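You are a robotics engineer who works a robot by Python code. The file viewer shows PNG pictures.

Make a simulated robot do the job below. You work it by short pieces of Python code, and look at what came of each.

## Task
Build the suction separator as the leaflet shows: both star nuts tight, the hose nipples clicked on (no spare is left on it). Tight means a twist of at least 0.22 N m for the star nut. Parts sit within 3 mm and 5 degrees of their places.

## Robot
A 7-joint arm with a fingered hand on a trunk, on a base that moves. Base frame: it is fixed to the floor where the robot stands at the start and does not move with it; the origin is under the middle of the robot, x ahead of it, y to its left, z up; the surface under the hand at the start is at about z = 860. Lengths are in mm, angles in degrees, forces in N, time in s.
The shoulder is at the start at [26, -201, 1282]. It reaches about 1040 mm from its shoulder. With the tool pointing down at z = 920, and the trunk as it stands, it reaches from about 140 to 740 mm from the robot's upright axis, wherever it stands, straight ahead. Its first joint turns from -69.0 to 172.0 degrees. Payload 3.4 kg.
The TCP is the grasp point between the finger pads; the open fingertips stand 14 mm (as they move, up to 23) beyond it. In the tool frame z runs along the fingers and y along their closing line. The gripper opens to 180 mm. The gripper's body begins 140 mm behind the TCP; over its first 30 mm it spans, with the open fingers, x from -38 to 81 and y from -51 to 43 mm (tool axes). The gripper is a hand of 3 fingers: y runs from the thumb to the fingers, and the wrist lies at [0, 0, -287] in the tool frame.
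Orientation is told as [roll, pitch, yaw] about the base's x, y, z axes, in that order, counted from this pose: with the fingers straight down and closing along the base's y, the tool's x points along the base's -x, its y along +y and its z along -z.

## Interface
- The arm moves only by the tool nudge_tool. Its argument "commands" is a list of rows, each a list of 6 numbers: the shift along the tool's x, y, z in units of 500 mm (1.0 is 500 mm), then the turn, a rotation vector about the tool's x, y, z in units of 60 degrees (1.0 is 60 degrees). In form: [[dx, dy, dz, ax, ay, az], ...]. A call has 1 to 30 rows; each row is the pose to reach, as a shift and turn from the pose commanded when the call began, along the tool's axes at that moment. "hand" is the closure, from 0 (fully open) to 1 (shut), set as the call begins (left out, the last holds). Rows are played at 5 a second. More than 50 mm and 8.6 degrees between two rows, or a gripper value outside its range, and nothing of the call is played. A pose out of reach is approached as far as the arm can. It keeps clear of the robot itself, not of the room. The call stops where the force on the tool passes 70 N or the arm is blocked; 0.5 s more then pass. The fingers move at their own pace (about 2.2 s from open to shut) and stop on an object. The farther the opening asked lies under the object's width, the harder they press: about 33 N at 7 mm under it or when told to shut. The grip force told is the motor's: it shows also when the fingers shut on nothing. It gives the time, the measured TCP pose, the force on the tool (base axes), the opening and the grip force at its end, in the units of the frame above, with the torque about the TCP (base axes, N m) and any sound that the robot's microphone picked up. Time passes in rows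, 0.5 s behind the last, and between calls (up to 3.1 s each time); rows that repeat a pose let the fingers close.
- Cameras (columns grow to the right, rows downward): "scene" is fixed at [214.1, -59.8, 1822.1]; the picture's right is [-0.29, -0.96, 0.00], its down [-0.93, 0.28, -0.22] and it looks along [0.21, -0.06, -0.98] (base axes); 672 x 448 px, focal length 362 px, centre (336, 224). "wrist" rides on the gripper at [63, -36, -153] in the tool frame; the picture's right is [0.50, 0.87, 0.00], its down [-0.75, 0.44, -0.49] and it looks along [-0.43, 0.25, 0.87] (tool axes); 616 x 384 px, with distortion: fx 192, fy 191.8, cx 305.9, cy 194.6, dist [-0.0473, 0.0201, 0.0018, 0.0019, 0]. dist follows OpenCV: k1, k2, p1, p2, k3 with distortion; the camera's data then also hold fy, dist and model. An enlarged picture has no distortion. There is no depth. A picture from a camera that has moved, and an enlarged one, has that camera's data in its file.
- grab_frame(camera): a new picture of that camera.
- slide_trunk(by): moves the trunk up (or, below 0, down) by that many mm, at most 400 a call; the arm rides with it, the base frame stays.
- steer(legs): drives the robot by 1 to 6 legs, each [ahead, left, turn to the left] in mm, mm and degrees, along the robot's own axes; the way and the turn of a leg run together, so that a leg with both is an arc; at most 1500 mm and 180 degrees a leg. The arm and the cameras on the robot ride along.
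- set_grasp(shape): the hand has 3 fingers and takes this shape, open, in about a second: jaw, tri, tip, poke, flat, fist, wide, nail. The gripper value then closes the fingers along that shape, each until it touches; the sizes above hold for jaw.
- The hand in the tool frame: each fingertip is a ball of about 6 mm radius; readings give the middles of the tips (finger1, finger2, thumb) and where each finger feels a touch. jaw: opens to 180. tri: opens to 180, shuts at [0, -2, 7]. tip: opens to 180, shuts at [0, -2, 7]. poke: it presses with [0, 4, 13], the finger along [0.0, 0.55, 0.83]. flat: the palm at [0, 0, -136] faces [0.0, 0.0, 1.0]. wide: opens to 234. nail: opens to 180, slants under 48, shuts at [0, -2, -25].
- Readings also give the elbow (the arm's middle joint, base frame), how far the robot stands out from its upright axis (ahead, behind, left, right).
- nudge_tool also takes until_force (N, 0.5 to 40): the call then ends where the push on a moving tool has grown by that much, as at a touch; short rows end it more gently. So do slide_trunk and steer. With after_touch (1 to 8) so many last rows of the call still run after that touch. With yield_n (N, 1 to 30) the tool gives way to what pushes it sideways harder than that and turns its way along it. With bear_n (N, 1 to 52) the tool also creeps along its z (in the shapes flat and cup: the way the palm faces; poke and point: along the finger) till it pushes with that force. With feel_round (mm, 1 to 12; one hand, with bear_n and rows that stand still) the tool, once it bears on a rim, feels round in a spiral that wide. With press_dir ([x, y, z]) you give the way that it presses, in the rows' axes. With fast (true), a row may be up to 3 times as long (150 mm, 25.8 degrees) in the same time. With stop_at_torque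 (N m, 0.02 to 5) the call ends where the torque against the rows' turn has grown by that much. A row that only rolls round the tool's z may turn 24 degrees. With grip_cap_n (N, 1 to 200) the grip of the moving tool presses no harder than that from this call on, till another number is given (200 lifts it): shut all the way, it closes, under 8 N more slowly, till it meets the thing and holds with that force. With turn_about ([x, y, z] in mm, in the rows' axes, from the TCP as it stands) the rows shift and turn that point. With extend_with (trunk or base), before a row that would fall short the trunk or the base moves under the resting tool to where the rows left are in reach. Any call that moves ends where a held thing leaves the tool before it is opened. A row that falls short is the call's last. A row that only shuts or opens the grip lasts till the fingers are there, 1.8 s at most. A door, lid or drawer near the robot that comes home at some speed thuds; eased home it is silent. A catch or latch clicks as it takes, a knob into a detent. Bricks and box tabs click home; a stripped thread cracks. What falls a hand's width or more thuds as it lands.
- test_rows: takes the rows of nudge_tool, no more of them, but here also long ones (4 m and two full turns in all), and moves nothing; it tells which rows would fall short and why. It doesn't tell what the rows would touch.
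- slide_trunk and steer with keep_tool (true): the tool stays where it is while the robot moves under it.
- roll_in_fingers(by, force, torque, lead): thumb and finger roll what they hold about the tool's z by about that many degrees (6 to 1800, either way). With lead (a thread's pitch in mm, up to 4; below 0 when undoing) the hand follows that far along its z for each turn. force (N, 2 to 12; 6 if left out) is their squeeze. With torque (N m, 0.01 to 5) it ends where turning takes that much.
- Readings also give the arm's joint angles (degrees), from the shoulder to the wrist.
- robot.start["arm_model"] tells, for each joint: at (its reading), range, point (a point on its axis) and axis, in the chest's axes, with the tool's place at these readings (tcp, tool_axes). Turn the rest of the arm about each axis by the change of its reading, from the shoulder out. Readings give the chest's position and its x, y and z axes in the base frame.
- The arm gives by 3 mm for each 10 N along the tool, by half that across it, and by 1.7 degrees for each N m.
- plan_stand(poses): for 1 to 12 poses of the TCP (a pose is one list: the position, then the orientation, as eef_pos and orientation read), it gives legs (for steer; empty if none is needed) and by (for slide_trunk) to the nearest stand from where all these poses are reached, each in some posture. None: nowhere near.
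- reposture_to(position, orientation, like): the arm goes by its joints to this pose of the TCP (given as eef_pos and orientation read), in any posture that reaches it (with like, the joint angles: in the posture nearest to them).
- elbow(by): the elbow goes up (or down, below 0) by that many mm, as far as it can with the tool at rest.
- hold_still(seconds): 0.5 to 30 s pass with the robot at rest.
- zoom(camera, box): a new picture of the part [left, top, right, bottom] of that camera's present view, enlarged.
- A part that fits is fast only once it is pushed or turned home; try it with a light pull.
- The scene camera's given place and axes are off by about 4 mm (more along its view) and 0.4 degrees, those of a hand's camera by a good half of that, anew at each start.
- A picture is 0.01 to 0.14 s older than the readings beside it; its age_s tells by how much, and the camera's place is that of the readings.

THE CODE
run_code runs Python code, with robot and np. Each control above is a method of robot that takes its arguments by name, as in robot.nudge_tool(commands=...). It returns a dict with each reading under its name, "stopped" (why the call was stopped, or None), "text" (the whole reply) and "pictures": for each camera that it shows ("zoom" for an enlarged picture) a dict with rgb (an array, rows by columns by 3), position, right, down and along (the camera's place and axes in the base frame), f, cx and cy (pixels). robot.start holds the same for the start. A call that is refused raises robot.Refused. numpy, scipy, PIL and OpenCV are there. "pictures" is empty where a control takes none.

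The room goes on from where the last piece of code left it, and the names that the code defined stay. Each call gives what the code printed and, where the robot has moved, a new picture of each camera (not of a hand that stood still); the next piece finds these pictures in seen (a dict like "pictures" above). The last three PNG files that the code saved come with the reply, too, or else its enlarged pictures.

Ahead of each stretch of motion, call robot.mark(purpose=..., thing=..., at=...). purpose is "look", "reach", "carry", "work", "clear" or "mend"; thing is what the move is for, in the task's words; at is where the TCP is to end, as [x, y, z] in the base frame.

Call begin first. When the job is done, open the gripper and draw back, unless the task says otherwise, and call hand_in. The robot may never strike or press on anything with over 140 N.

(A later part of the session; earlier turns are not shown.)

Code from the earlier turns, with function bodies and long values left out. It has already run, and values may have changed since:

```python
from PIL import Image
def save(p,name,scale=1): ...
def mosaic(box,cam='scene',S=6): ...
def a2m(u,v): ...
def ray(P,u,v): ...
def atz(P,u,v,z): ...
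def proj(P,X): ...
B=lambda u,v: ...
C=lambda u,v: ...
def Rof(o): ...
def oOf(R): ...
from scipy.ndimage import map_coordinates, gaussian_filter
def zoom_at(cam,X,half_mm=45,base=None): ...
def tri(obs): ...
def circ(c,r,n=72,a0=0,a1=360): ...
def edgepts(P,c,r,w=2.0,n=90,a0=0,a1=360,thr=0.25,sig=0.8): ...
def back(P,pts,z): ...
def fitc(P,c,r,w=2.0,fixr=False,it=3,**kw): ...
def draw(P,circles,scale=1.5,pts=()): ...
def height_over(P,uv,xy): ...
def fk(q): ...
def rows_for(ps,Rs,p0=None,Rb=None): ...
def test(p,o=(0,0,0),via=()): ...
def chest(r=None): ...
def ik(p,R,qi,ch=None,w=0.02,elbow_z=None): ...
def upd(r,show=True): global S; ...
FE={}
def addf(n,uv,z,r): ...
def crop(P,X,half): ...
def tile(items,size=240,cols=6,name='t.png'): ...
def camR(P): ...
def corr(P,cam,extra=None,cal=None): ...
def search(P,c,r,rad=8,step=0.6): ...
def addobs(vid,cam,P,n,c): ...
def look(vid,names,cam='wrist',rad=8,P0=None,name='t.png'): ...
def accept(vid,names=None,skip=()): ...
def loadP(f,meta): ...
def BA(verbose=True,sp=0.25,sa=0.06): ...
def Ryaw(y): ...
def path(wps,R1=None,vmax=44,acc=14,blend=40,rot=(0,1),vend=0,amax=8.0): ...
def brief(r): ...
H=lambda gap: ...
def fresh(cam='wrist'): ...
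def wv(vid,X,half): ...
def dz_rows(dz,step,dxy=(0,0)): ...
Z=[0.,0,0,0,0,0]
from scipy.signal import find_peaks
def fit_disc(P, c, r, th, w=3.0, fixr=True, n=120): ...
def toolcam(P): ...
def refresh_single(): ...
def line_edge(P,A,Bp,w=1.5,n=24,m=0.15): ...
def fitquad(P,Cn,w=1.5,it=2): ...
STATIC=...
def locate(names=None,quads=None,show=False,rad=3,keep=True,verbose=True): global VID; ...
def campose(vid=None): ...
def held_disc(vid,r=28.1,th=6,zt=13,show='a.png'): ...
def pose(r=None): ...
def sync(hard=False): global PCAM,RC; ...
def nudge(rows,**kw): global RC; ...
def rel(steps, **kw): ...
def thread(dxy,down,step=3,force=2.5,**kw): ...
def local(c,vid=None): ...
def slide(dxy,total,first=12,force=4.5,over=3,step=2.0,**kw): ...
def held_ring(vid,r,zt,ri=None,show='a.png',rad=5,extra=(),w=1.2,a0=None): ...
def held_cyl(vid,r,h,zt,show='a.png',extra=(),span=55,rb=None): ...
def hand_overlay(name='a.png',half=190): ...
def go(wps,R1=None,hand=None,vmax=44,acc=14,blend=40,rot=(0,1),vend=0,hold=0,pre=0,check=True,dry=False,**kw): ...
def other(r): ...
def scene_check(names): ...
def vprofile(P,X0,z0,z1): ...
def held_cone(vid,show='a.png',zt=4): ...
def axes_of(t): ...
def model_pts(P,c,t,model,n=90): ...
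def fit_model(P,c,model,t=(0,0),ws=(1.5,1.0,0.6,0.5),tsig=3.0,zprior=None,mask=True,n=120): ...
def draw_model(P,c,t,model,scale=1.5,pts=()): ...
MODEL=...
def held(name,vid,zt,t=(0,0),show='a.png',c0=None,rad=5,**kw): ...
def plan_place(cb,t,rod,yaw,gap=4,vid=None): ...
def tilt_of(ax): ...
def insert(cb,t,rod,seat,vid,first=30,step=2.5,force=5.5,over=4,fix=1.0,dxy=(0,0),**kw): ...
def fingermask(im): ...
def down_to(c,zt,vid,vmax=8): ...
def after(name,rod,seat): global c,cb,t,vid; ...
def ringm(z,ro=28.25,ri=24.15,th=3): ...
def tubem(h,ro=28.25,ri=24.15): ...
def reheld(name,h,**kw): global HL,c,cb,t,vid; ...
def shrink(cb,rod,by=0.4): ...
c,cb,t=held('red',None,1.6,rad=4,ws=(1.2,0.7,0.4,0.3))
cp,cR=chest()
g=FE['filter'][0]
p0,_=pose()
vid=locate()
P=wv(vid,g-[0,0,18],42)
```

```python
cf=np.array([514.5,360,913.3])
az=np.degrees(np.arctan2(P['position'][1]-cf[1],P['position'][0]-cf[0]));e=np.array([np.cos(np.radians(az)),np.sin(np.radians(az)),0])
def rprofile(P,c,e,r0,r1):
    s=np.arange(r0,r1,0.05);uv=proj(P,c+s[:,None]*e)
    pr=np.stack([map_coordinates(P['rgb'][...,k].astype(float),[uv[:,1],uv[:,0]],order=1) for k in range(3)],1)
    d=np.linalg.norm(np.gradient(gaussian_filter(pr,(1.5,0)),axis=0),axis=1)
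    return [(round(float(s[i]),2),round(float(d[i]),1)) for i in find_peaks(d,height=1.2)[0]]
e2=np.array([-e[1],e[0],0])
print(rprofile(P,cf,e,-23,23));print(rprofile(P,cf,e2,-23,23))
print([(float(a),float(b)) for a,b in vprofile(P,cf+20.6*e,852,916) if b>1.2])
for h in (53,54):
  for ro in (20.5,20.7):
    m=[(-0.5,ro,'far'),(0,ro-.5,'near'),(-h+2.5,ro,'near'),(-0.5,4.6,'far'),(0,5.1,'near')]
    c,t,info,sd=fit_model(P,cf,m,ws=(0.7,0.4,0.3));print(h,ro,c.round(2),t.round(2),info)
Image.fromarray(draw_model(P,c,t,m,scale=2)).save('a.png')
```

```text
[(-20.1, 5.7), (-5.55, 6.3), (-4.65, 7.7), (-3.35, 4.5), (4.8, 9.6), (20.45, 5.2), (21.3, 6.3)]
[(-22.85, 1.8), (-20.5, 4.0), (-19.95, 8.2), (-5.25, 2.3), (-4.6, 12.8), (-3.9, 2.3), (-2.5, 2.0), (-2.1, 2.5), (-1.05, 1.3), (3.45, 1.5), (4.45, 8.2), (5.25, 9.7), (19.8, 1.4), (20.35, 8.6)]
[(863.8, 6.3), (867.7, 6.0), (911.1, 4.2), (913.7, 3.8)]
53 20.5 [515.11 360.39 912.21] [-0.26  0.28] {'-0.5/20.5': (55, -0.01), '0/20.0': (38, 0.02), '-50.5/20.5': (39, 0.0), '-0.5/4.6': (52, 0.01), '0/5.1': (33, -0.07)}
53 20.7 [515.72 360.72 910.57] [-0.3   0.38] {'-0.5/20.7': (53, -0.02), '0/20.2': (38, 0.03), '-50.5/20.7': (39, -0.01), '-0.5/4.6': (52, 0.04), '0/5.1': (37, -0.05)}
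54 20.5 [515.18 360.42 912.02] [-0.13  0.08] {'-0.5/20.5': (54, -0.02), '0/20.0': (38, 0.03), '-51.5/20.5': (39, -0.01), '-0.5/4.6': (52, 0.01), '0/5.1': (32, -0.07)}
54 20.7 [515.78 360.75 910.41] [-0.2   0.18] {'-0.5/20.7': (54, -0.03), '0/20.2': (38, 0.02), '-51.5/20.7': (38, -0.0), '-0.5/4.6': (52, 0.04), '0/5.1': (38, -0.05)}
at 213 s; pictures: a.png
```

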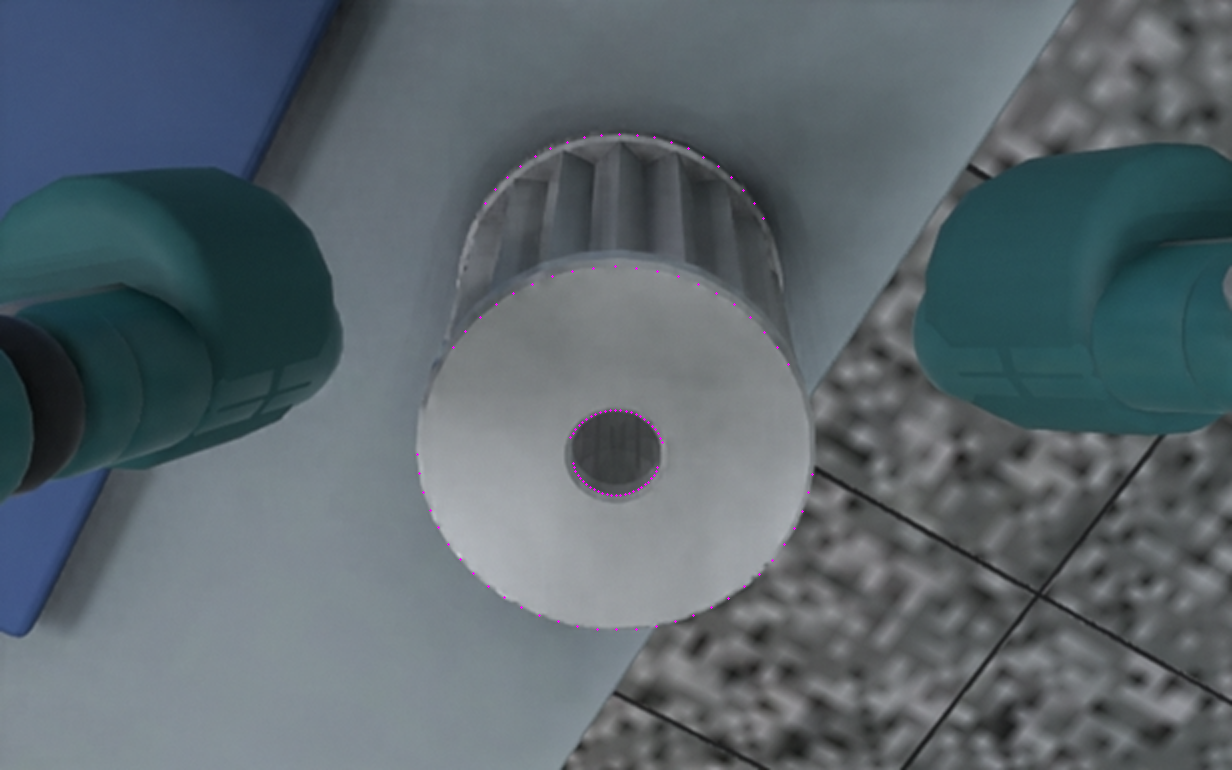

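```python
ro=20.28
MODEL['filter']=dict(h=54,sr=20.2,half=44,m=[(-0.5,ro,'far'),(0,ro-.5,'near'),(-51.6,ro,'near'),(-0.5,4.57,'far'),(0,5.05,'near')])
c,cb,t=held('filter',vid,0,c0=cf,rad=0,ws=(0.7,0.4,0.3),show=None)
r=down_to(c,-15,vid,vmax=14)
r=nudge([Z],hand=H(26),grip_cap_n=9)
robot.mark(purpose='carry',thing='white filter',at=[390,-60,951])
STATIC.remove('filter')
r=rel([[0,0,z] for z in (4,12,22)])
c,cb,t=held('filter',None,-15,rad=4,ws=(1.2,0.7,0.4,0.3))
```

```text
filter top [-2.26  0.14 25.97] [514.49 360.03 913.89] bot [514.58 359.96 859.89] tilt [-0.08 -0.1 ] sd [0.08 0.05 0.2  0.1  0.08] {'-0.5/20.28': (56, -0.02), '0/19.78': (39, 0.03), '-51.6/20.28': (37, -0.0), '-0.5/4.57': (52, -0.0), '0/5.05': (33, -0.11)} tool [512.3  359.98 939.86] [-0.21  0.16 -0.1 ]
214.4 | [516.1, 359.9, 900.3] | [-0.1, 0.1, -0.2] | [-0.1, -0.5, 0.8] | [0.01, 0.04, 0.02] | 59.9 | 0.1 | [[31.2, 18.3, 8.3], [-31.6, 18.1, 7.2], [0.4, -35.9, 6.9]] | [81.5, -12.9, -94.2, 72.0, 81.8, -85.4, -4.4] | [389.9, 16.7, 1224.5]
   > joints allow a turn about the tool's z of: [180.0, -160.0]
215.3 | [516.2, 359.8, 900.2] | [-0.1, 0.1, -0.2] | [-0.1, -0.3, 0.9] | [0.0, 0.01, -0.03] | 38.4 | 6.8 | [[21.4, 13.4, 7.4], [-20.2, 11.7, 7.0], [0.6, -23.1, 6.6]] | [81.5, -12.9, -94.2, 72.0, 81.7, -85.4, -4.4] | [389.9, 16.7, 1224.5]
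   > mean force: [-0.13, -0.14, 0.03]
   > touch: [[17.7, 11.0, 7.0], [-17.0, 8.6, 7.1], [-0.8, -19.5, 7.2]]
   > joints allow a turn about the tool's z of: [180.0, -160.0]
216.4 | [516.9, 360.0, 922.0] | [-0.1, 0.1, -0.2] | [0.6, -0.4, 0.6] | [0.0, -0.03, 0.01] | 37.8 | 6.4 | [[20.5, 11.8, 7.0], [-20.2, 11.7, 7.0], [0.6, -23.1, 6.6]] | [83.1, -12.5, -92.5, 73.2, 82.7, -87.2, -3.9] | [390.4, 15.6, 1233.7]
   > touch: [[18.1, 9.8, 8.0], [-17.3, 8.6, 6.9], [-0.6, -20.6, 7.5]]
   > joints allow a turn about the tool's z of: [180.0, -160.0]
filter top [  0.28   0.83 -15.11] [515.64 360.98 936.13] bot [516.49 361.24 882.14] tilt [ 0.28 -0.91] sd [0.08 0.06 0.19 0.12 0.1 ] {'-0.5/20.28': (38, 0.02), '0/19.78': (33, 0.06), '-51.6/20.28': (33, -0.02), '-0.5/4.57': (53, -0.04), '0/5.05': (28, -0.16)} tool [515.88 360.1  921.03] [-0.18  0.15 -0.11]
at 216 s; pictures: scene, wrist, a.png
```

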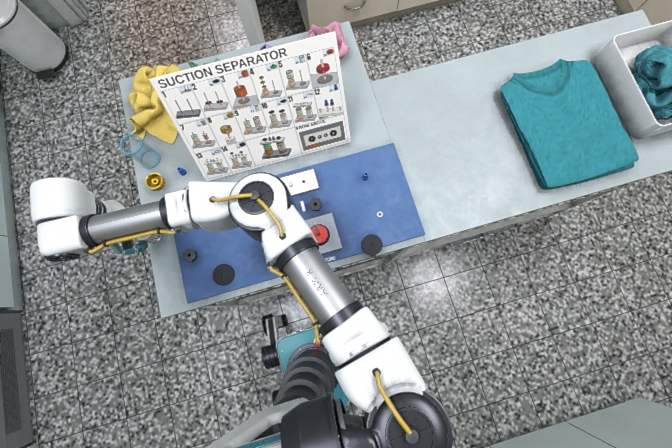

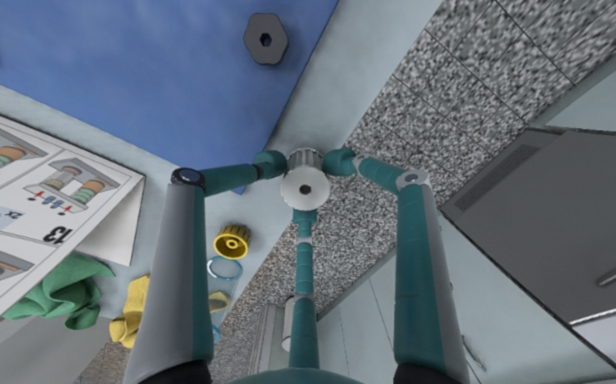

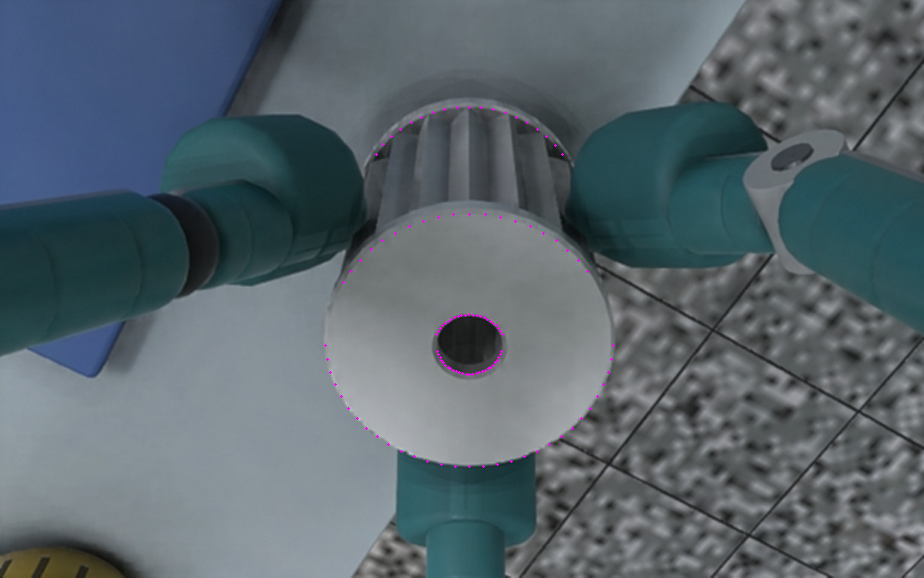

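```python
P=wv(None,cb+[-12,-8,3],20)
m=[(-0.5,ro,'far'),(0,ro-.5,'near'),(-53.5,ro,'near'),(-0.5,4.57,'far'),(0,5.05,'near')]
Image.fromarray(draw_model(P,c,(0,0),m+[(-51,ro-.5,'near')],scale=2)).save('b.png')
MODEL['filter']['m']=m
c,cb,t=held('filter',None,-15,c0=c,rad=0,t=(-0.5,0.5),ws=(0.5,0.4,0.3))
```

```text
filter top [  0.64   0.66 -15.82] [515.29 360.81 936.85] bot [515.24 360.53 882.85] tilt [-0.3   0.05] sd [0.08 0.06 0.18 0.1  0.09] {'-0.5/20.28': (33, 0.01), '0/19.78': (33, 0.02), '-53.5/20.28': (35, -0.0), '-0.5/4.57': (53, -0.01), '0/5.05': (31, -0.15)} tool [515.88 360.1  921.03] [-0.18  0.15 -0.11]
at 216 s; pictures: b.png, a.png
```

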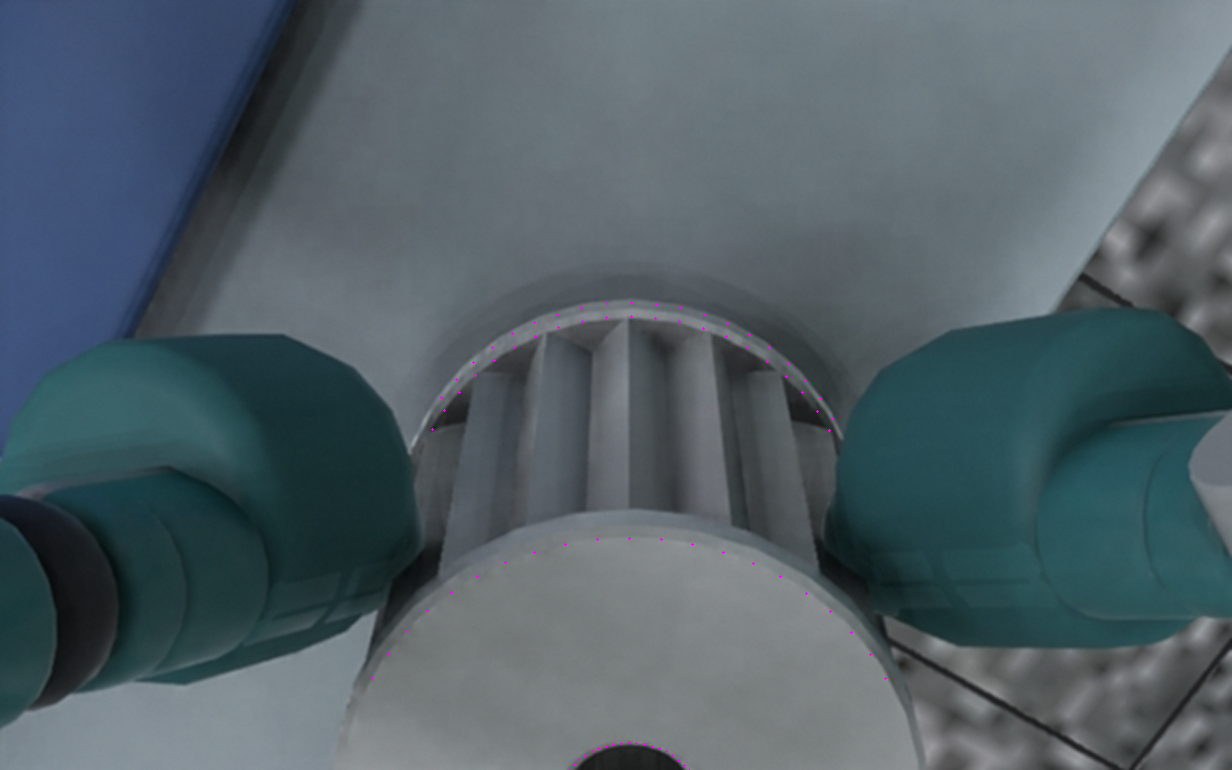

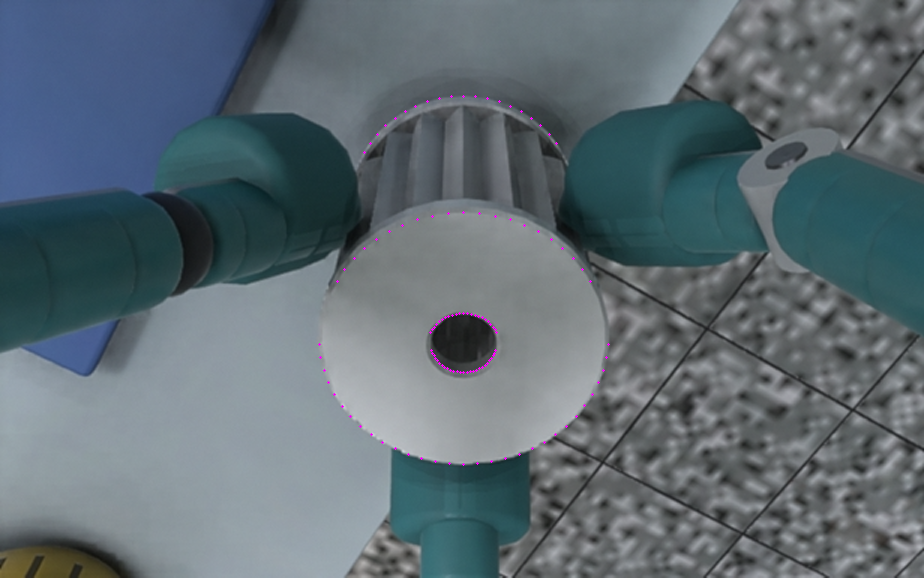

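```python
MODEL['filter']['m']=m+[(-50.5,ro-.5,'near')]
tg,R1,(hb,ax)=plan_place(cb,t,'rodR',0)
r=go([[505,320,1060],tg+[35,110,48],tg+[0,0,36],tg],R1,vmax=40,acc=10,blend=[80,50,22],rot=(0,0.8))
reheld('filter',54,rad=0,ws=(0.6,0.4,0.3));print(FE['rodR'][0]-cb)
```

```text
221.5 | [391.3, -59.1, 1080.4] | [0.3, -0.2, 0.4] | [0.3, 0.0, 0.6] | [0.0, 0.01, 0.01] | 37.8 | 6.7 | [[20.5, 11.8, 7.0], [-20.8, 12.1, 7.2], [0.2, -25.1, 7.8]] | [92.4, 55.3, -76.0, 140.7, 102.2, -98.9, -4.0] | [269.6, -398.6, 1309.6]
   > touch: [[16.9, 10.5, 7.3], [-18.2, 8.2, 6.8], [-1.7, -19.7, 7.3]]
   > joints allow a turn about the tool's z of: [180.0, -170.0]
w37 [-0.67 -0.1   0.53  0.05  0.    0.02] {'rodL': 0.7, 'plateHR': 0.5, 'washR': 0.3, 'nipR': 0.3, 'nipL': 0.4, 'lab0': 0.8, 'lab1': 1.1, 'lab2': 0.8, 'lab3': 0.7}
filter top [  0.64   0.28 -16.32] [ 390.81  -60.74 1096.67] bot [ 391.54  -60.56 1042.68] tilt [ 0.19 -0.78] sd [0.1  0.08 0.22 0.11 0.09] {'-0.5/20.28': (21, -0.03), '0/19.78': (27, 0.03), '-53.5/20.28': (25, 0.11), '-0.5/4.57': (15, 0.01), '0/5.05': (11, -0.17), '-50.5/19.78': (34, -0.06)} tool [ 391.48  -60.97 1080.35] [ 0.19 -0.13  0.38]
[-1.30763009  0.65355904 -4.46530411]
at 222 s; pictures: scene, wrist, a.png
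```

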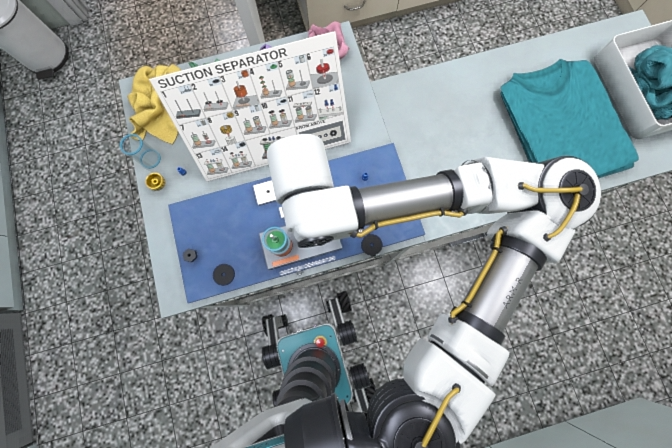

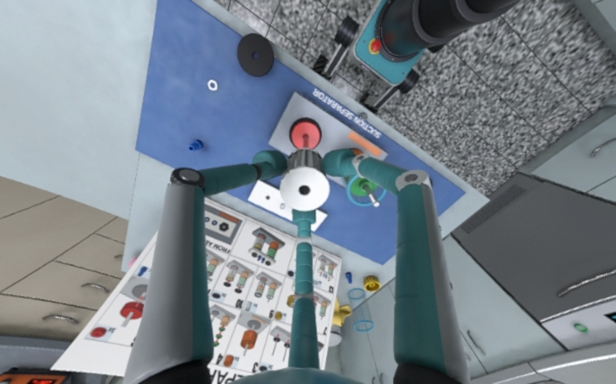

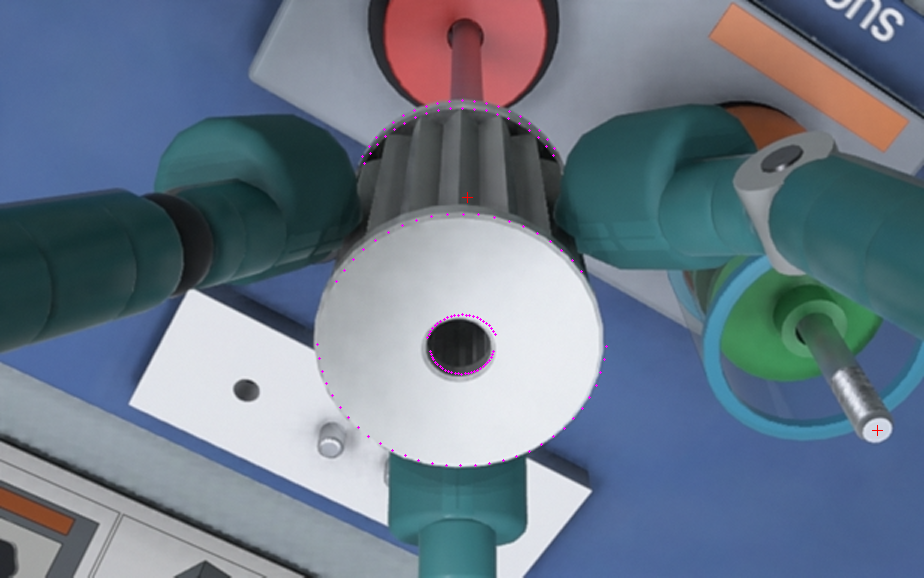

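```python
mtop=[(-0.5,ro,'far'),(0,ro-.5,'near'),(-0.5,4.57,'far'),(-0.2,4.85,'near')]
P=wv(vid,c-[0,0,18],40)
c1=search(P,c,4.6,rad=2,step=0.2);c1,t1,info,sd=fit_model(P,c1,mtop,t=t,ws=(0.7,0.4,0.3),tsig=0.5);print(c1,t1,info)
MODEL['filter']['m']=mtop+[(-53.5,ro,'near'),(-50.2,ro-.5,'near')]
for t0 in [(0,0),(0.2,-0.8),(0.5,0.5)]:
    c,cb,t=held('filter',vid,0,c0=c1,t=t0,rad=0,ws=(0.5,0.4,0.3,0.3))
print(FE['rodR'][0]-cb)
```

```text
[ 391.68100497  -60.75133458 1096.15784292] [ 0.29785024 -0.11836067] {'-0.5/20.28': (38, 0.02), '0/19.78': (41, 0.01), '-0.5/4.57': (53, -0.03), '-0.2/4.85': (45, -0.08)}
filter top [ -0.19   0.21 -15.91] [ 391.64  -60.8  1096.27] bot [ 391.47  -60.46 1042.27] tilt [0.36 0.18] sd [0.07 0.05 0.16 0.09 0.07] {'-0.5/20.28': (38, 0.01), '0/19.78': (40, 0.01), '-0.5/4.57': (53, -0.02), '-0.2/4.85': (46, -0.05), '-53.5/20.28': (32, 0.04), '-50.2/19.78': (35, -0.04)} tool [ 391.48  -60.97 1080.35] [ 0.19 -0.13  0.38]
filter top [ -0.19   0.21 -15.92] [ 391.64  -60.8  1096.27] bot [ 391.47  -60.46 1042.27] tilt [0.36 0.17] sd [0.07 0.05 0.16 0.09 0.07] {'-0.5/20.28': (39, 0.01), '0/19.78': (40, 0.01), '-0.5/4.57': (53, -0.02), '-0.2/4.85': (46, -0.05), '-53.5/20.28': (32, 0.05), '-50.2/19.78': (33, -0.05)} tool [ 391.48  -60.97 1080.35] [ 0.19 -0.13  0.38]
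filter top [ -0.19   0.21 -15.92] [ 391.64  -60.8  1096.27] bot [ 391.47  -60.46 1042.27] tilt [0.36 0.18] sd [0.07 0.05 0.16 0.09 0.07] {'-0.5/20.28': (38, 0.01), '0/19.78': (40, 0.02), '-0.5/4.57': (53, -0.02), '-0.2/4.85': (46, -0.05), '-53.5/20.28': (32, 0.04), '-50.2/19.78': (34, -0.05)} tool [ 391.48  -60.97 1080.35] [ 0.19 -0.13  0.38]
[-1.23797397  0.55302229 -4.06427212]
at 222 s; pictures: a.png
```

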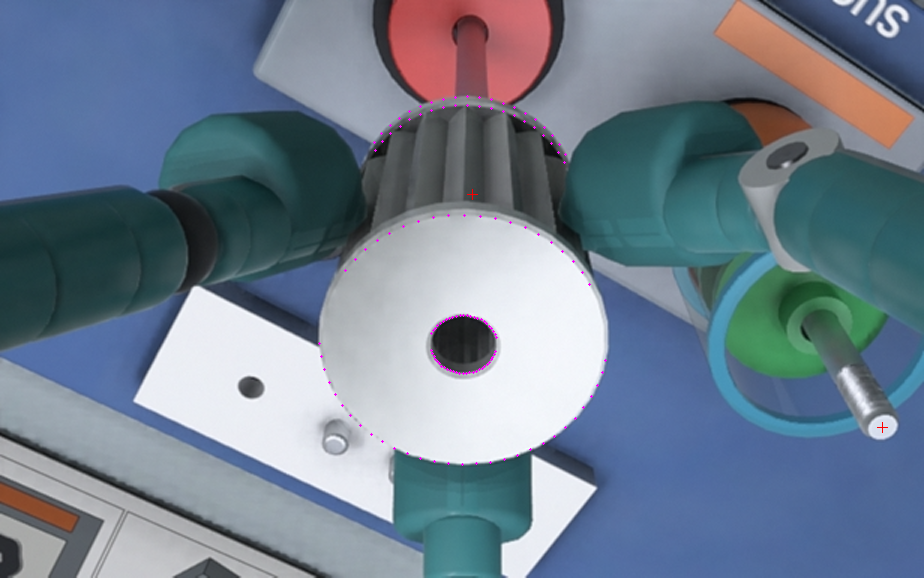

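```python
HL=local(c,vid)
r=insert(cb,t,'rodR',911.9,vid,force=5.5,fix=0.8,first=30,step=2.5,dxy=shrink(cb,'rodR',0.3))
after('filter','rodR',911.9)
```

```text
shift [-1.06  0.62  0.  ] rows 25
229.7 | [390.2, -59.1, 949.6] | [0.2, -0.2, 0.4] | [-0.5, 0.9, 1.2] | [-0.04, 0.02, 0.0] | 38.3 | 8.7 | [[21.3, 11.2, 5.4], [-19.8, 11.9, 6.3], [0.5, -23.1, 7.0]] | [77.6, 55.9, -87.2, 141.4, 78.7, -90.7, -5.2] | [260.9, -399.7, 1239.6]
   > touch: [[16.8, 10.0, 6.0], [-16.3, 8.9, 5.9], [-0.9, -20.5, 6.8]]
   > joints allow a turn about the tool's z of: [180.0, -160.0]
   > stopped in row 25: the force on the tool changed by as much as was asked; the commanded pose now lies on the row's line, as far along as the tool got
w38 [-0.34  0.42  0.33  0.06 -0.02 -0.11] {'plateHR': 0.2, 'washR': 0.4, 'nipR': 0.3, 'nipL': 0.1, 'yellow': 0.1}
filter top [  1.21  -0.5  -18.19] [389.45 -60.66 967.64] bot [390.49 -60.22 913.65] tilt [ 0.46 -1.1 ] sd [0.08 0.05 0.17 0.09 0.09] {'-0.5/20.28': (47, -0.04), '0/19.78': (37, 0.1), '-0.5/4.57': (3, -0.28), '-0.2/4.85': (24, -0.16), '-53.5/20.28': (24, 0.09), '-50.2/19.78': (36, -0.04)} tool [390.7  -60.11 949.46] [ 0.13 -0.15  0.34]
offset [ -0.25   0.31 124.56] above seat 1.8
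at 230 s; pictures: scene, wrist, a.png
```

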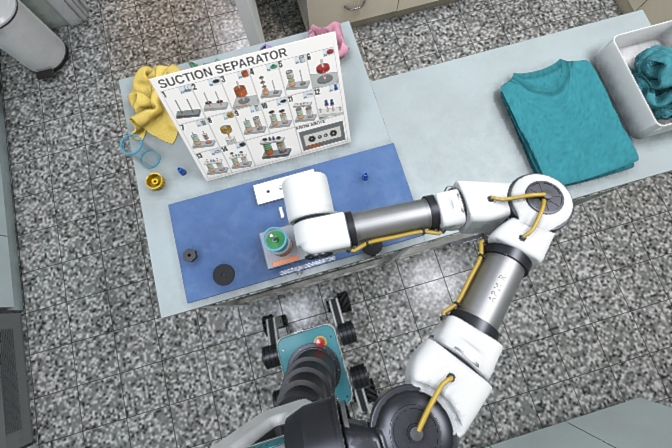

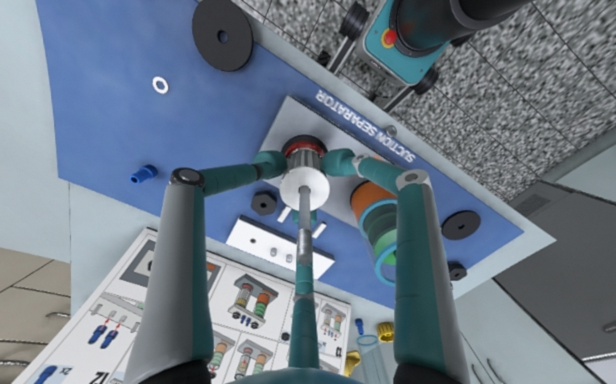

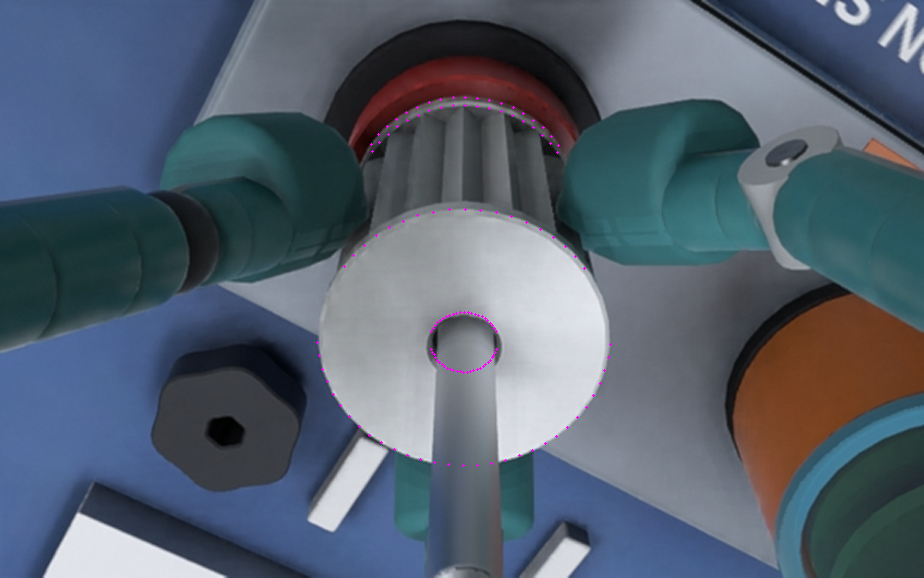

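```python
g=FE['yellow'][0];p0,_=pose()
robot.mark(purpose='clear',thing='white filter',at=[390,-60,1080])
r=go([[p0[0],p0[1],1082]],Ryaw(0),hand=H(62),vmax=40,acc=12,pre=1,rot=(0.5,1))
robot.mark(purpose='reach',thing='yellow basket',at=[float(g[0]),float(g[1]),882])
r=other(robot.steer(legs=[[0,105,0]]))
r=go([[g[0]-45,g[1]-40,1060],[g[0],g[1],985],[g[0],g[1],918]],Ryaw(40),vmax=42,acc=12,blend=[70,25],rot=(0.05,0.7))
vid=locate();P=wv(vid,g,42);save(P,'a.png',2)
for r0 in (4.6,8):print(r0,fitc(P,g,r0,w=1.2))
```

```text
232.8 | [392.0, -60.0, 1081.1] | [0.0, -0.1, 0.3] | [0.6, 0.2, 0.7] | [-0.01, -0.01, 0.01] | 61.8 | 0.0 | [[31.7, 18.1, 7.4], [-32.2, 18.4, 7.5], [-0.4, -36.7, 7.2]] | [91.0, 54.8, -74.6, 140.7, 101.9, -100.0, -3.5] | [271.2, -396.2, 1303.2]
   > joints allow a turn about the tool's z of: [180.0, -170.0]
234.6 | [390.9, 48.4, 1081.8] | [-0.2, -0.2, 0.4] | [0.5, -0.9, 0.7] | [-0.01, 0.0, -0.01] | 61.8 | 0.0 | [[31.7, 18.1, 7.4], [-32.2, 18.4, 7.5], [-0.4, -36.7, 7.2]] | [89.9, 54.8, -75.1, 140.9, 100.4, -99.6, -3.5] | [267.9, -288.3, 1308.2]
   base [-0.2, 206.0, 0.3] chest [7.6, 204.6, 1303.1] [-409.0, 133.0]
238.3 | [665.3, 329.4, 918.3] | [-0.1, 0.0, 40.2] | [0.4, -0.3, 0.1] | [0.0, 0.02, -0.03] | 61.8 | 0.1 | [[31.7, 18.1, 7.4], [-32.2, 18.4, 7.5], [-0.4, -36.7, 7.2]] | [80.2, -5.2, -87.9, 54.6, 79.4, -86.4, -70.2] | [401.3, 73.7, 1235.7]
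   > joints allow a turn about the tool's z of: [250.0, -100.0]
w39 [ 0.18 -1.55 -0.01  0.11  0.    0.02] {'nipL': 0.2, 'yellow': 0.4}
4.6 (array([666.49371998, 330.05885272, 879.58976846]), np.float64(4.629974909680083), 1.0)
8 (array([666.47938538, 330.04869945, 879.58976846]), np.float64(7.998794470081154), 1.0)
at 238 s; pictures: scene, wrist, a.png
```

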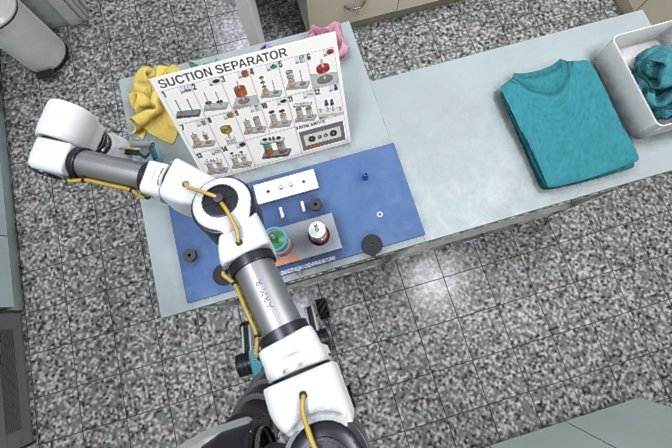

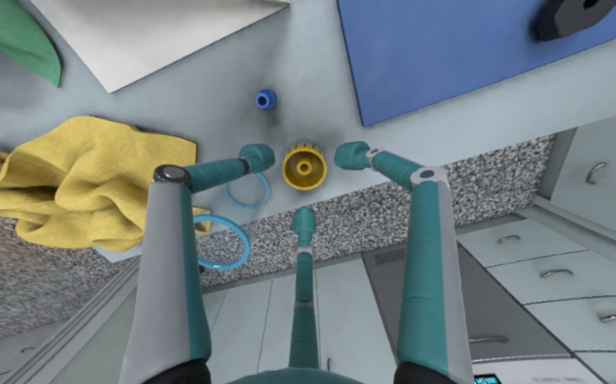

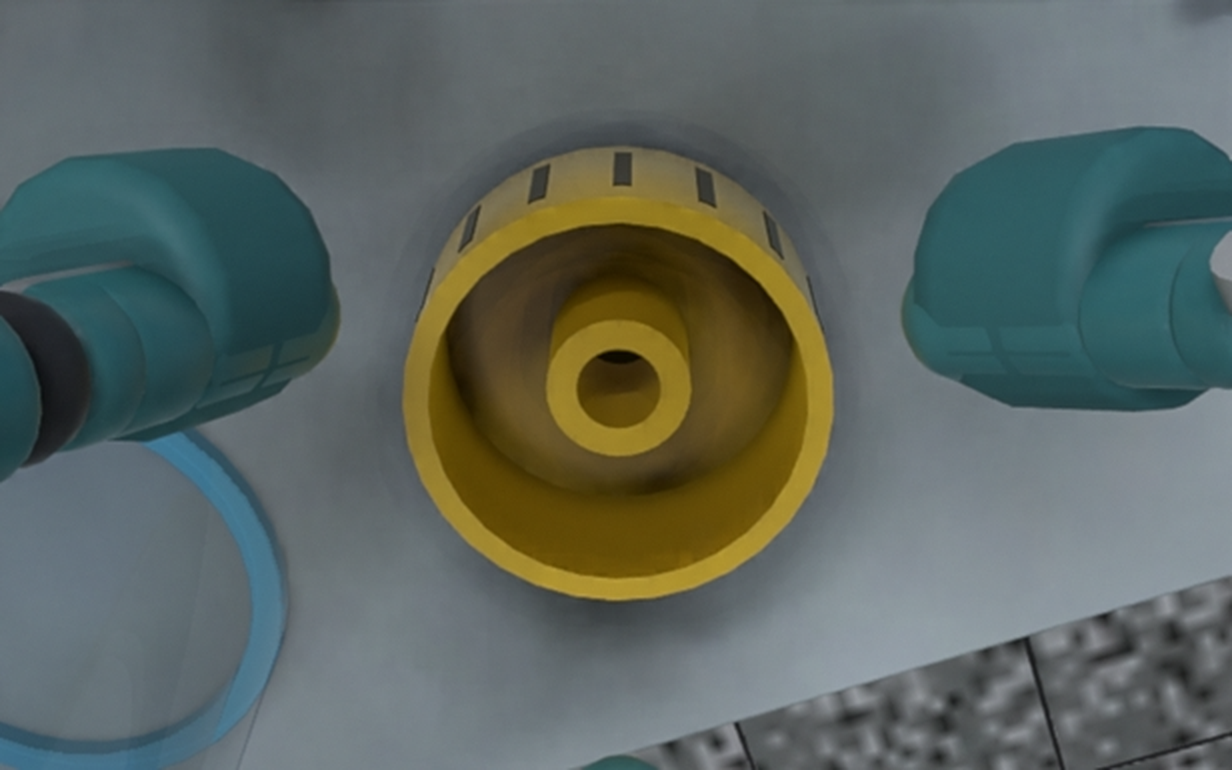

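```python
cy_=np.array([666.49,330.05,880.])
for z in (884,886,888,890):
    print(z,[ (a.round(2),round(float(b),2),round(float(q),2)) for a,b,q in (fitc(P,[cy_[0],cy_[1],z],23,w=1.5),fitc(P,[cy_[0],cy_[1],z],20.4,w=1.0))])
az=np.degrees(np.arctan2(P['position'][1]-cy_[1],P['position'][0]-cy_[0]));e=np.array([np.cos(np.radians(az)),np.sin(np.radians(az)),0])
print([(float(a),float(b)) for a,b in vprofile(P,cy_+23*e,855,895) if b>1.2])
```

```text
884 [(array([666.72, 330.65, 884.  ]), 23.36, 0.89), (array([666.72, 330.66, 884.  ]), 20.57, 1.0)]
886 [(array([666.43, 329.89, 886.  ]), 23.11, 0.89), (array([666.43, 329.9 , 886.  ]), 20.35, 1.0)]
888 [(array([666.14, 329.13, 888.  ]), 22.86, 0.89), (array([666.14, 329.14, 888.  ]), 20.13, 1.0)]
890 [(array([665.84, 328.37, 890.  ]), 22.61, 0.89), (array([666.44, 329.75, 890.  ]), 21.25, 0.5)]
[(864.6, 3.7), (867.3, 6.3), (879.4, 2.6), (880.9, 9.8), (884.7, 2.3), (886.2, 1.8), (894.4, 10.4)]
at 238 s; pictures: none, as the robot has not moved
```

```python
MODEL['yellow']=dict(h=26,sr=23.1,half=40,m=[(0,23.1,'all'),(0,20.37,'all'),(-6,4.62,'all'),(-6,8.0,'all'),(-21.3,23.1,'near')])
c,cb,t=held('yellow',vid,0,c0=[666.45,330,885.8],rad=0,ws=(0.7,0.4,0.3),show='b.png')
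r=down_to(c,-4,vid,vmax=12)
r=nudge([Z],hand=H(32),grip_cap_n=9)
robot.mark(purpose='carry',thing='yellow basket',at=[390,-60,988])
STATIC.remove('yellow')
r=rel([[0,0,z] for z in (4,12,24,36)])
c,cb,t=held('yellow',None,-4,rad=4,ws=(1.2,0.7,0.4,0.3))
```

```text
yellow top [-1.76  0.61 31.9 ] [666.49 330.07 885.46] bot [666.55 330.3  859.46] tilt [ 0.5  -0.14] sd [0.03 0.05 0.13 0.15 0.19] {'0/23.1': (117, 0.02), '0/20.37': (120, 0.0), '-6/4.62': (120, 0.01), '-6/8.0': (120, -0.02), '-21.3/23.1': (34, -0.11)} tool [665.51 328.57 917.36] [-0.15  0.08 40.05]
240.5 | [666.8, 331.5, 882.0] | [-0.2, -0.1, 39.9] | [-0.4, -0.6, -0.4] | [0.02, 0.01, 0.02] | 61.8 | 0.0 | [[31.7, 18.1, 7.4], [-32.2, 18.4, 7.5], [-0.4, -36.7, 7.2]] | [78.0, -7.3, -90.2, 50.1, 79.0, -82.9, -72.1] | [391.8, 89.8, 1222.3]
   > joints allow a turn about the tool's z of: [250.0, -100.0]
241.8 | [666.8, 331.4, 881.9] | [-0.2, -0.1, 39.9] | [0.0, 1.2, 0.5] | [0.01, 0.01, -0.02] | 43.2 | 9.4 | [[24.7, 14.0, 6.9], [-24.2, 13.2, 6.5], [1.0, -25.8, 6.4]] | [78.0, -7.3, -90.2, 50.1, 79.0, -82.9, -72.1] | [391.8, 89.8, 1222.3]
   > mean force: [-0.04, 0.02, 0.22]
   > touch: [[20.2, 11.0, 7.1], [-19.6, 11.9, 7.3], [0.1, -22.2, 5.8]]
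   > joints allow a turn about the tool's z of: [250.0, -100.0]
243.2 | [668.2, 330.9, 917.6] | [-0.2, -0.1, 39.9] | [-0.3, -0.3, 0.3] | [-0.02, 0.02, 0.01] | 42.8 | 9.1 | [[24.7, 14.0, 6.9], [-23.6, 12.3, 6.5], [0.5, -26.1, 6.9]] | [80.4, -5.8, -88.2, 53.6, 79.8, -86.1, -70.6] | [393.8, 78.3, 1236.9]
   > touch: [[20.1, 12.0, 7.2], [-19.2, 12.4, 7.1], [-0.3, -21.9, 6.5]]
   > joints allow a turn about the tool's z of: [250.0, -100.0]
yellow top [-0.43  1.66 -4.21] [665.59 332.78 922.17] bot [665.96 332.91 896.17] tilt [ 0.29 -0.83] sd [0.03 0.05 0.12 0.16 0.19] {'0/23.1': (106, 0.02), '0/20.37': (120, 0.01), '-6/4.62': (120, 0.01), '-6/8.0': (120, -0.0), '-21.3/23.1': (28, -0.12)} tool [666.33 331.22 917.96] [-0.07  0.09 40.02]
at 243 s; pictures: scene, wrist, b.png, a.png
```

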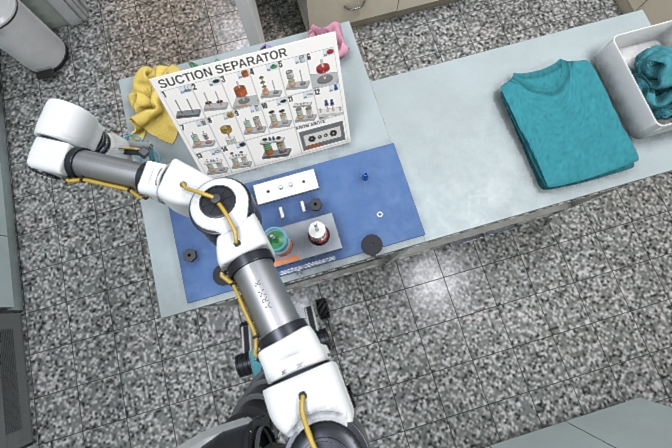

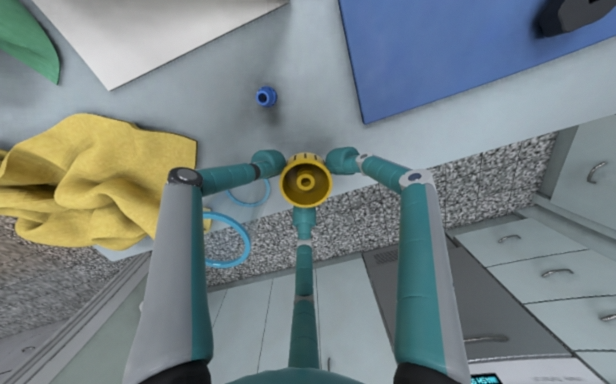

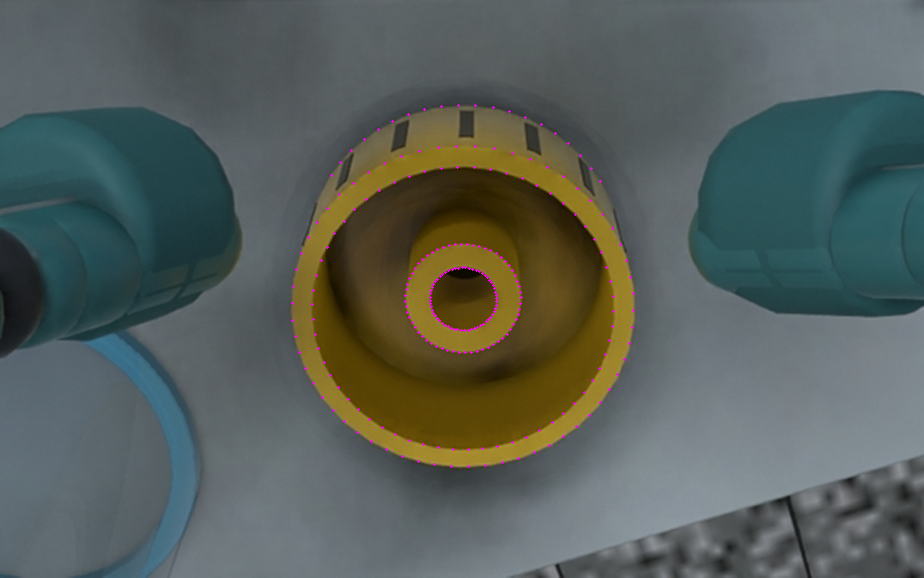

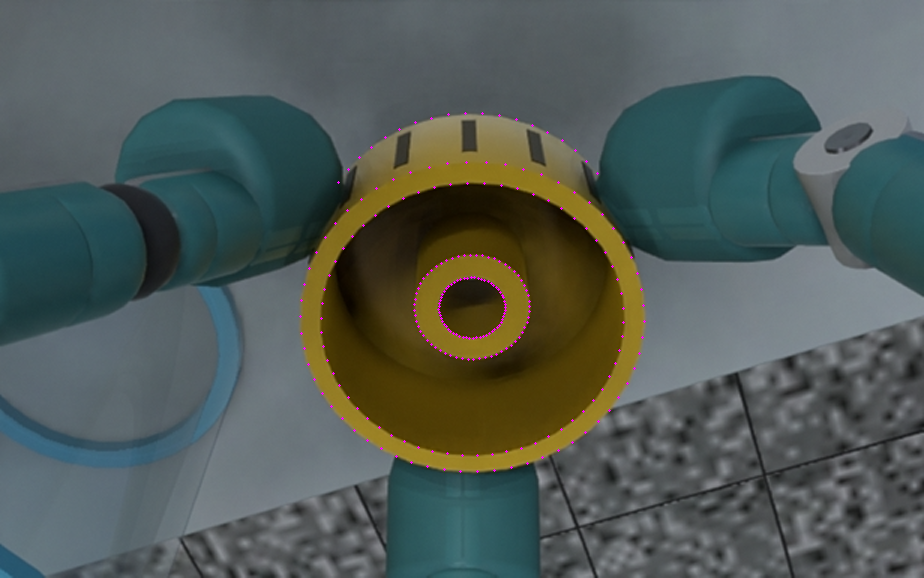

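```python
MODEL['yellow']['m'][-1]=(-20.5,23.1,'near')
c,cb,t=held('yellow',None,-4,c0=c,rad=0,ws=(0.5,0.4,0.3),show=None)
tg,R1,(hb,ax)=plan_place(cb,t*0.7,'rodR',0);ax=campose()[1].T@axes_of(t)[:,2]
r=go([[650,320,1040],tg+[75,110,48],tg+[0,0,34],tg],R1,vmax=42,acc=10,blend=[70,60,22],rot=(0.2,0.85))
reheld('yellow',26,rad=2,ws=(0.8,0.5,0.3));print(FE['rodR'][0]-cb)
```

```text
yellow top [-0.32  1.61 -4.46] [665.54 332.67 922.42] bot [665.89 332.69 896.42] tilt [ 0.05 -0.76] sd [0.03 0.05 0.11 0.14 0.18] {'0/23.1': (109, 0.01), '0/20.37': (120, -0.0), '-6/4.62': (120, 0.01), '-6/8.0': (120, -0.0), '-20.5/23.1': (30, -0.03)} tool [666.33 331.22 917.96] [-0.07  0.09 40.02]
247.8 | [390.8, -63.0, 1063.4] | [0.1, 0.5, 0.3] | [-0.2, 0.0, -0.7] | [0.01, 0.02, 0.0] | 42.0 | 9.2 | [[22.9, 14.1, 7.6], [-23.8, 14.3, 7.6], [0.6, -24.3, 5.4]] | [84.4, 71.7, -73.0, 140.6, 97.6, -98.8, -21.2] | [173.0, -348.1, 1297.9]
   > touch: [[20.3, 11.7, 6.4], [-19.3, 13.5, 7.1], [-0.4, -22.1, 6.7]]
   > joints allow a turn about the tool's z of: [190.0, -150.0]
w40 [-0.63 -0.19  0.15  0.1  -0.02  0.05] {'rodL': 0.4, 'plateHR': 0.5, 'washR': 0.3, 'nipR': 0.2, 'nipL': 0.0}
yellow top [-0.76  2.17 -4.42] [ 390.98  -61.04 1068.1 ] bot [ 390.68  -61.37 1042.1 ] tilt [-0.72  0.65] sd [0.05 0.03 0.12 0.17 0.15] {'0/23.1': (106, 0.04), '0/20.37': (119, -0.01), '-6/4.62': (120, -0.02), '-6/8.0': (120, 0.01), '-20.5/23.1': (29, -0.06)} tool [ 390.18  -63.21 1063.69] [0.04 0.56 0.25]
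[-0.44830019  1.46070281 -3.88889631]
at 248 s; pictures: scene, wrist, a.png
```

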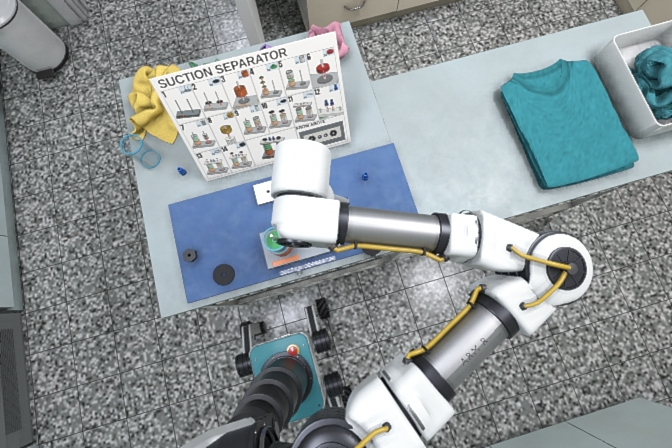

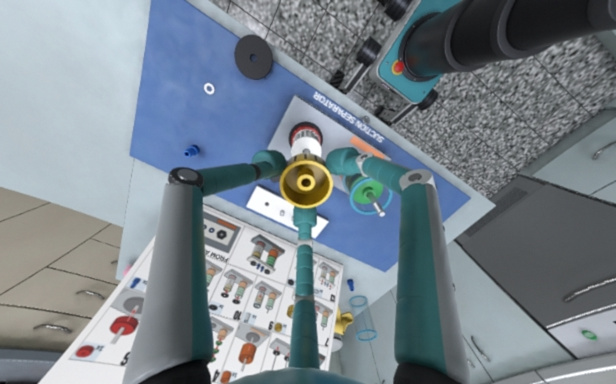

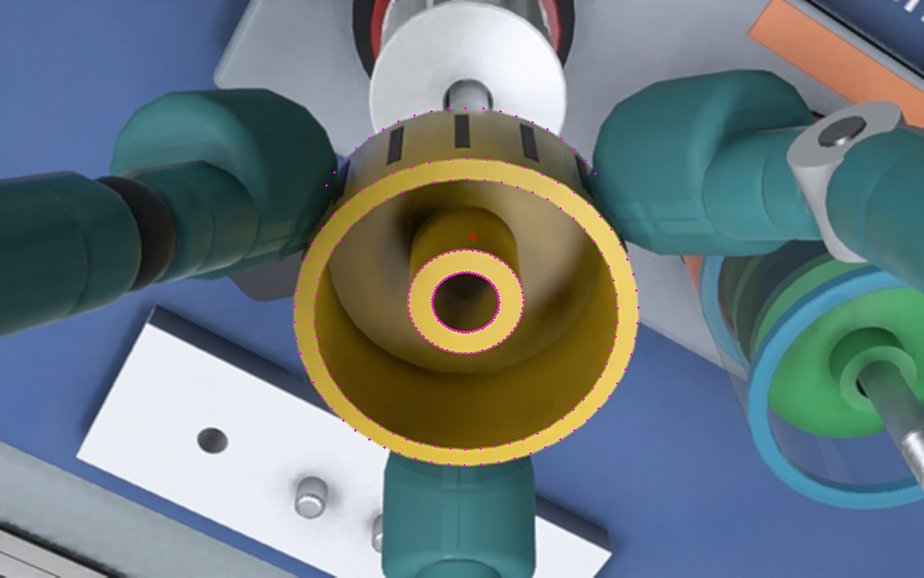

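```python
r=insert(cb,t,'rodR',965.9,vid,force=5.5,fix=0.6,first=30,step=2.5,dxy=shrink(cb,'rodR',0.3))
after('yellow','rodR',965.9)
```

```text
shift [-0.51  1.01 -0.02] rows 21
251.3 | [390.7, -60.4, 1039.5] | [0.4, -0.2, 0.2] | [-1.2, -0.7, 1.7] | [-0.01, 0.02, 0.02] | 43.0 | 8.5 | [[23.3, 14.1, 5.9], [-23.8, 14.3, 7.6], [0.6, -24.3, 5.4]] | [81.1, 72.3, -74.5, 141.5, 93.1, -96.0, -21.4] | [170.0, -350.0, 1290.2]
   > touch: [[19.5, 12.4, 6.2], [-19.2, 12.8, 6.8], [0.2, -21.1, 5.8]]
   > joints allow a turn about the tool's z of: [190.0, -150.0]
   > stopped in row 15: the force on the tool changed by as much as was asked; the commanded pose now lies on the row's line, as far along as the tool got
w41 [-1.1   0.24 -0.64  0.12 -0.08 -0.1 ] {'rodL': 0.3, 'rodR': 0.1, 'plateHR': 0.5, 'washR': 0.5, 'nipR': 0.2, 'nipL': 0.2}
yellow top [-0.69  2.18 -5.1 ] [ 390.7   -59.05 1044.17] bot [ 390.61  -59.03 1018.17] tilt [0.05 0.22] sd [0.05 0.03 0.12 0.17 0.15] {'0/23.1': (106, 0.04), '0/20.37': (120, -0.01), '-6/4.62': (104, -0.01), '-6/8.0': (120, 0.0), '-20.5/23.1': (30, -0.09)} tool [ 390.02  -61.19 1039.05] [ 0.43 -0.01  0.26]
offset [-0.37 -0.88 20.04] above seat 52.3
at 251 s; pictures: scene, wrist, a.png
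```

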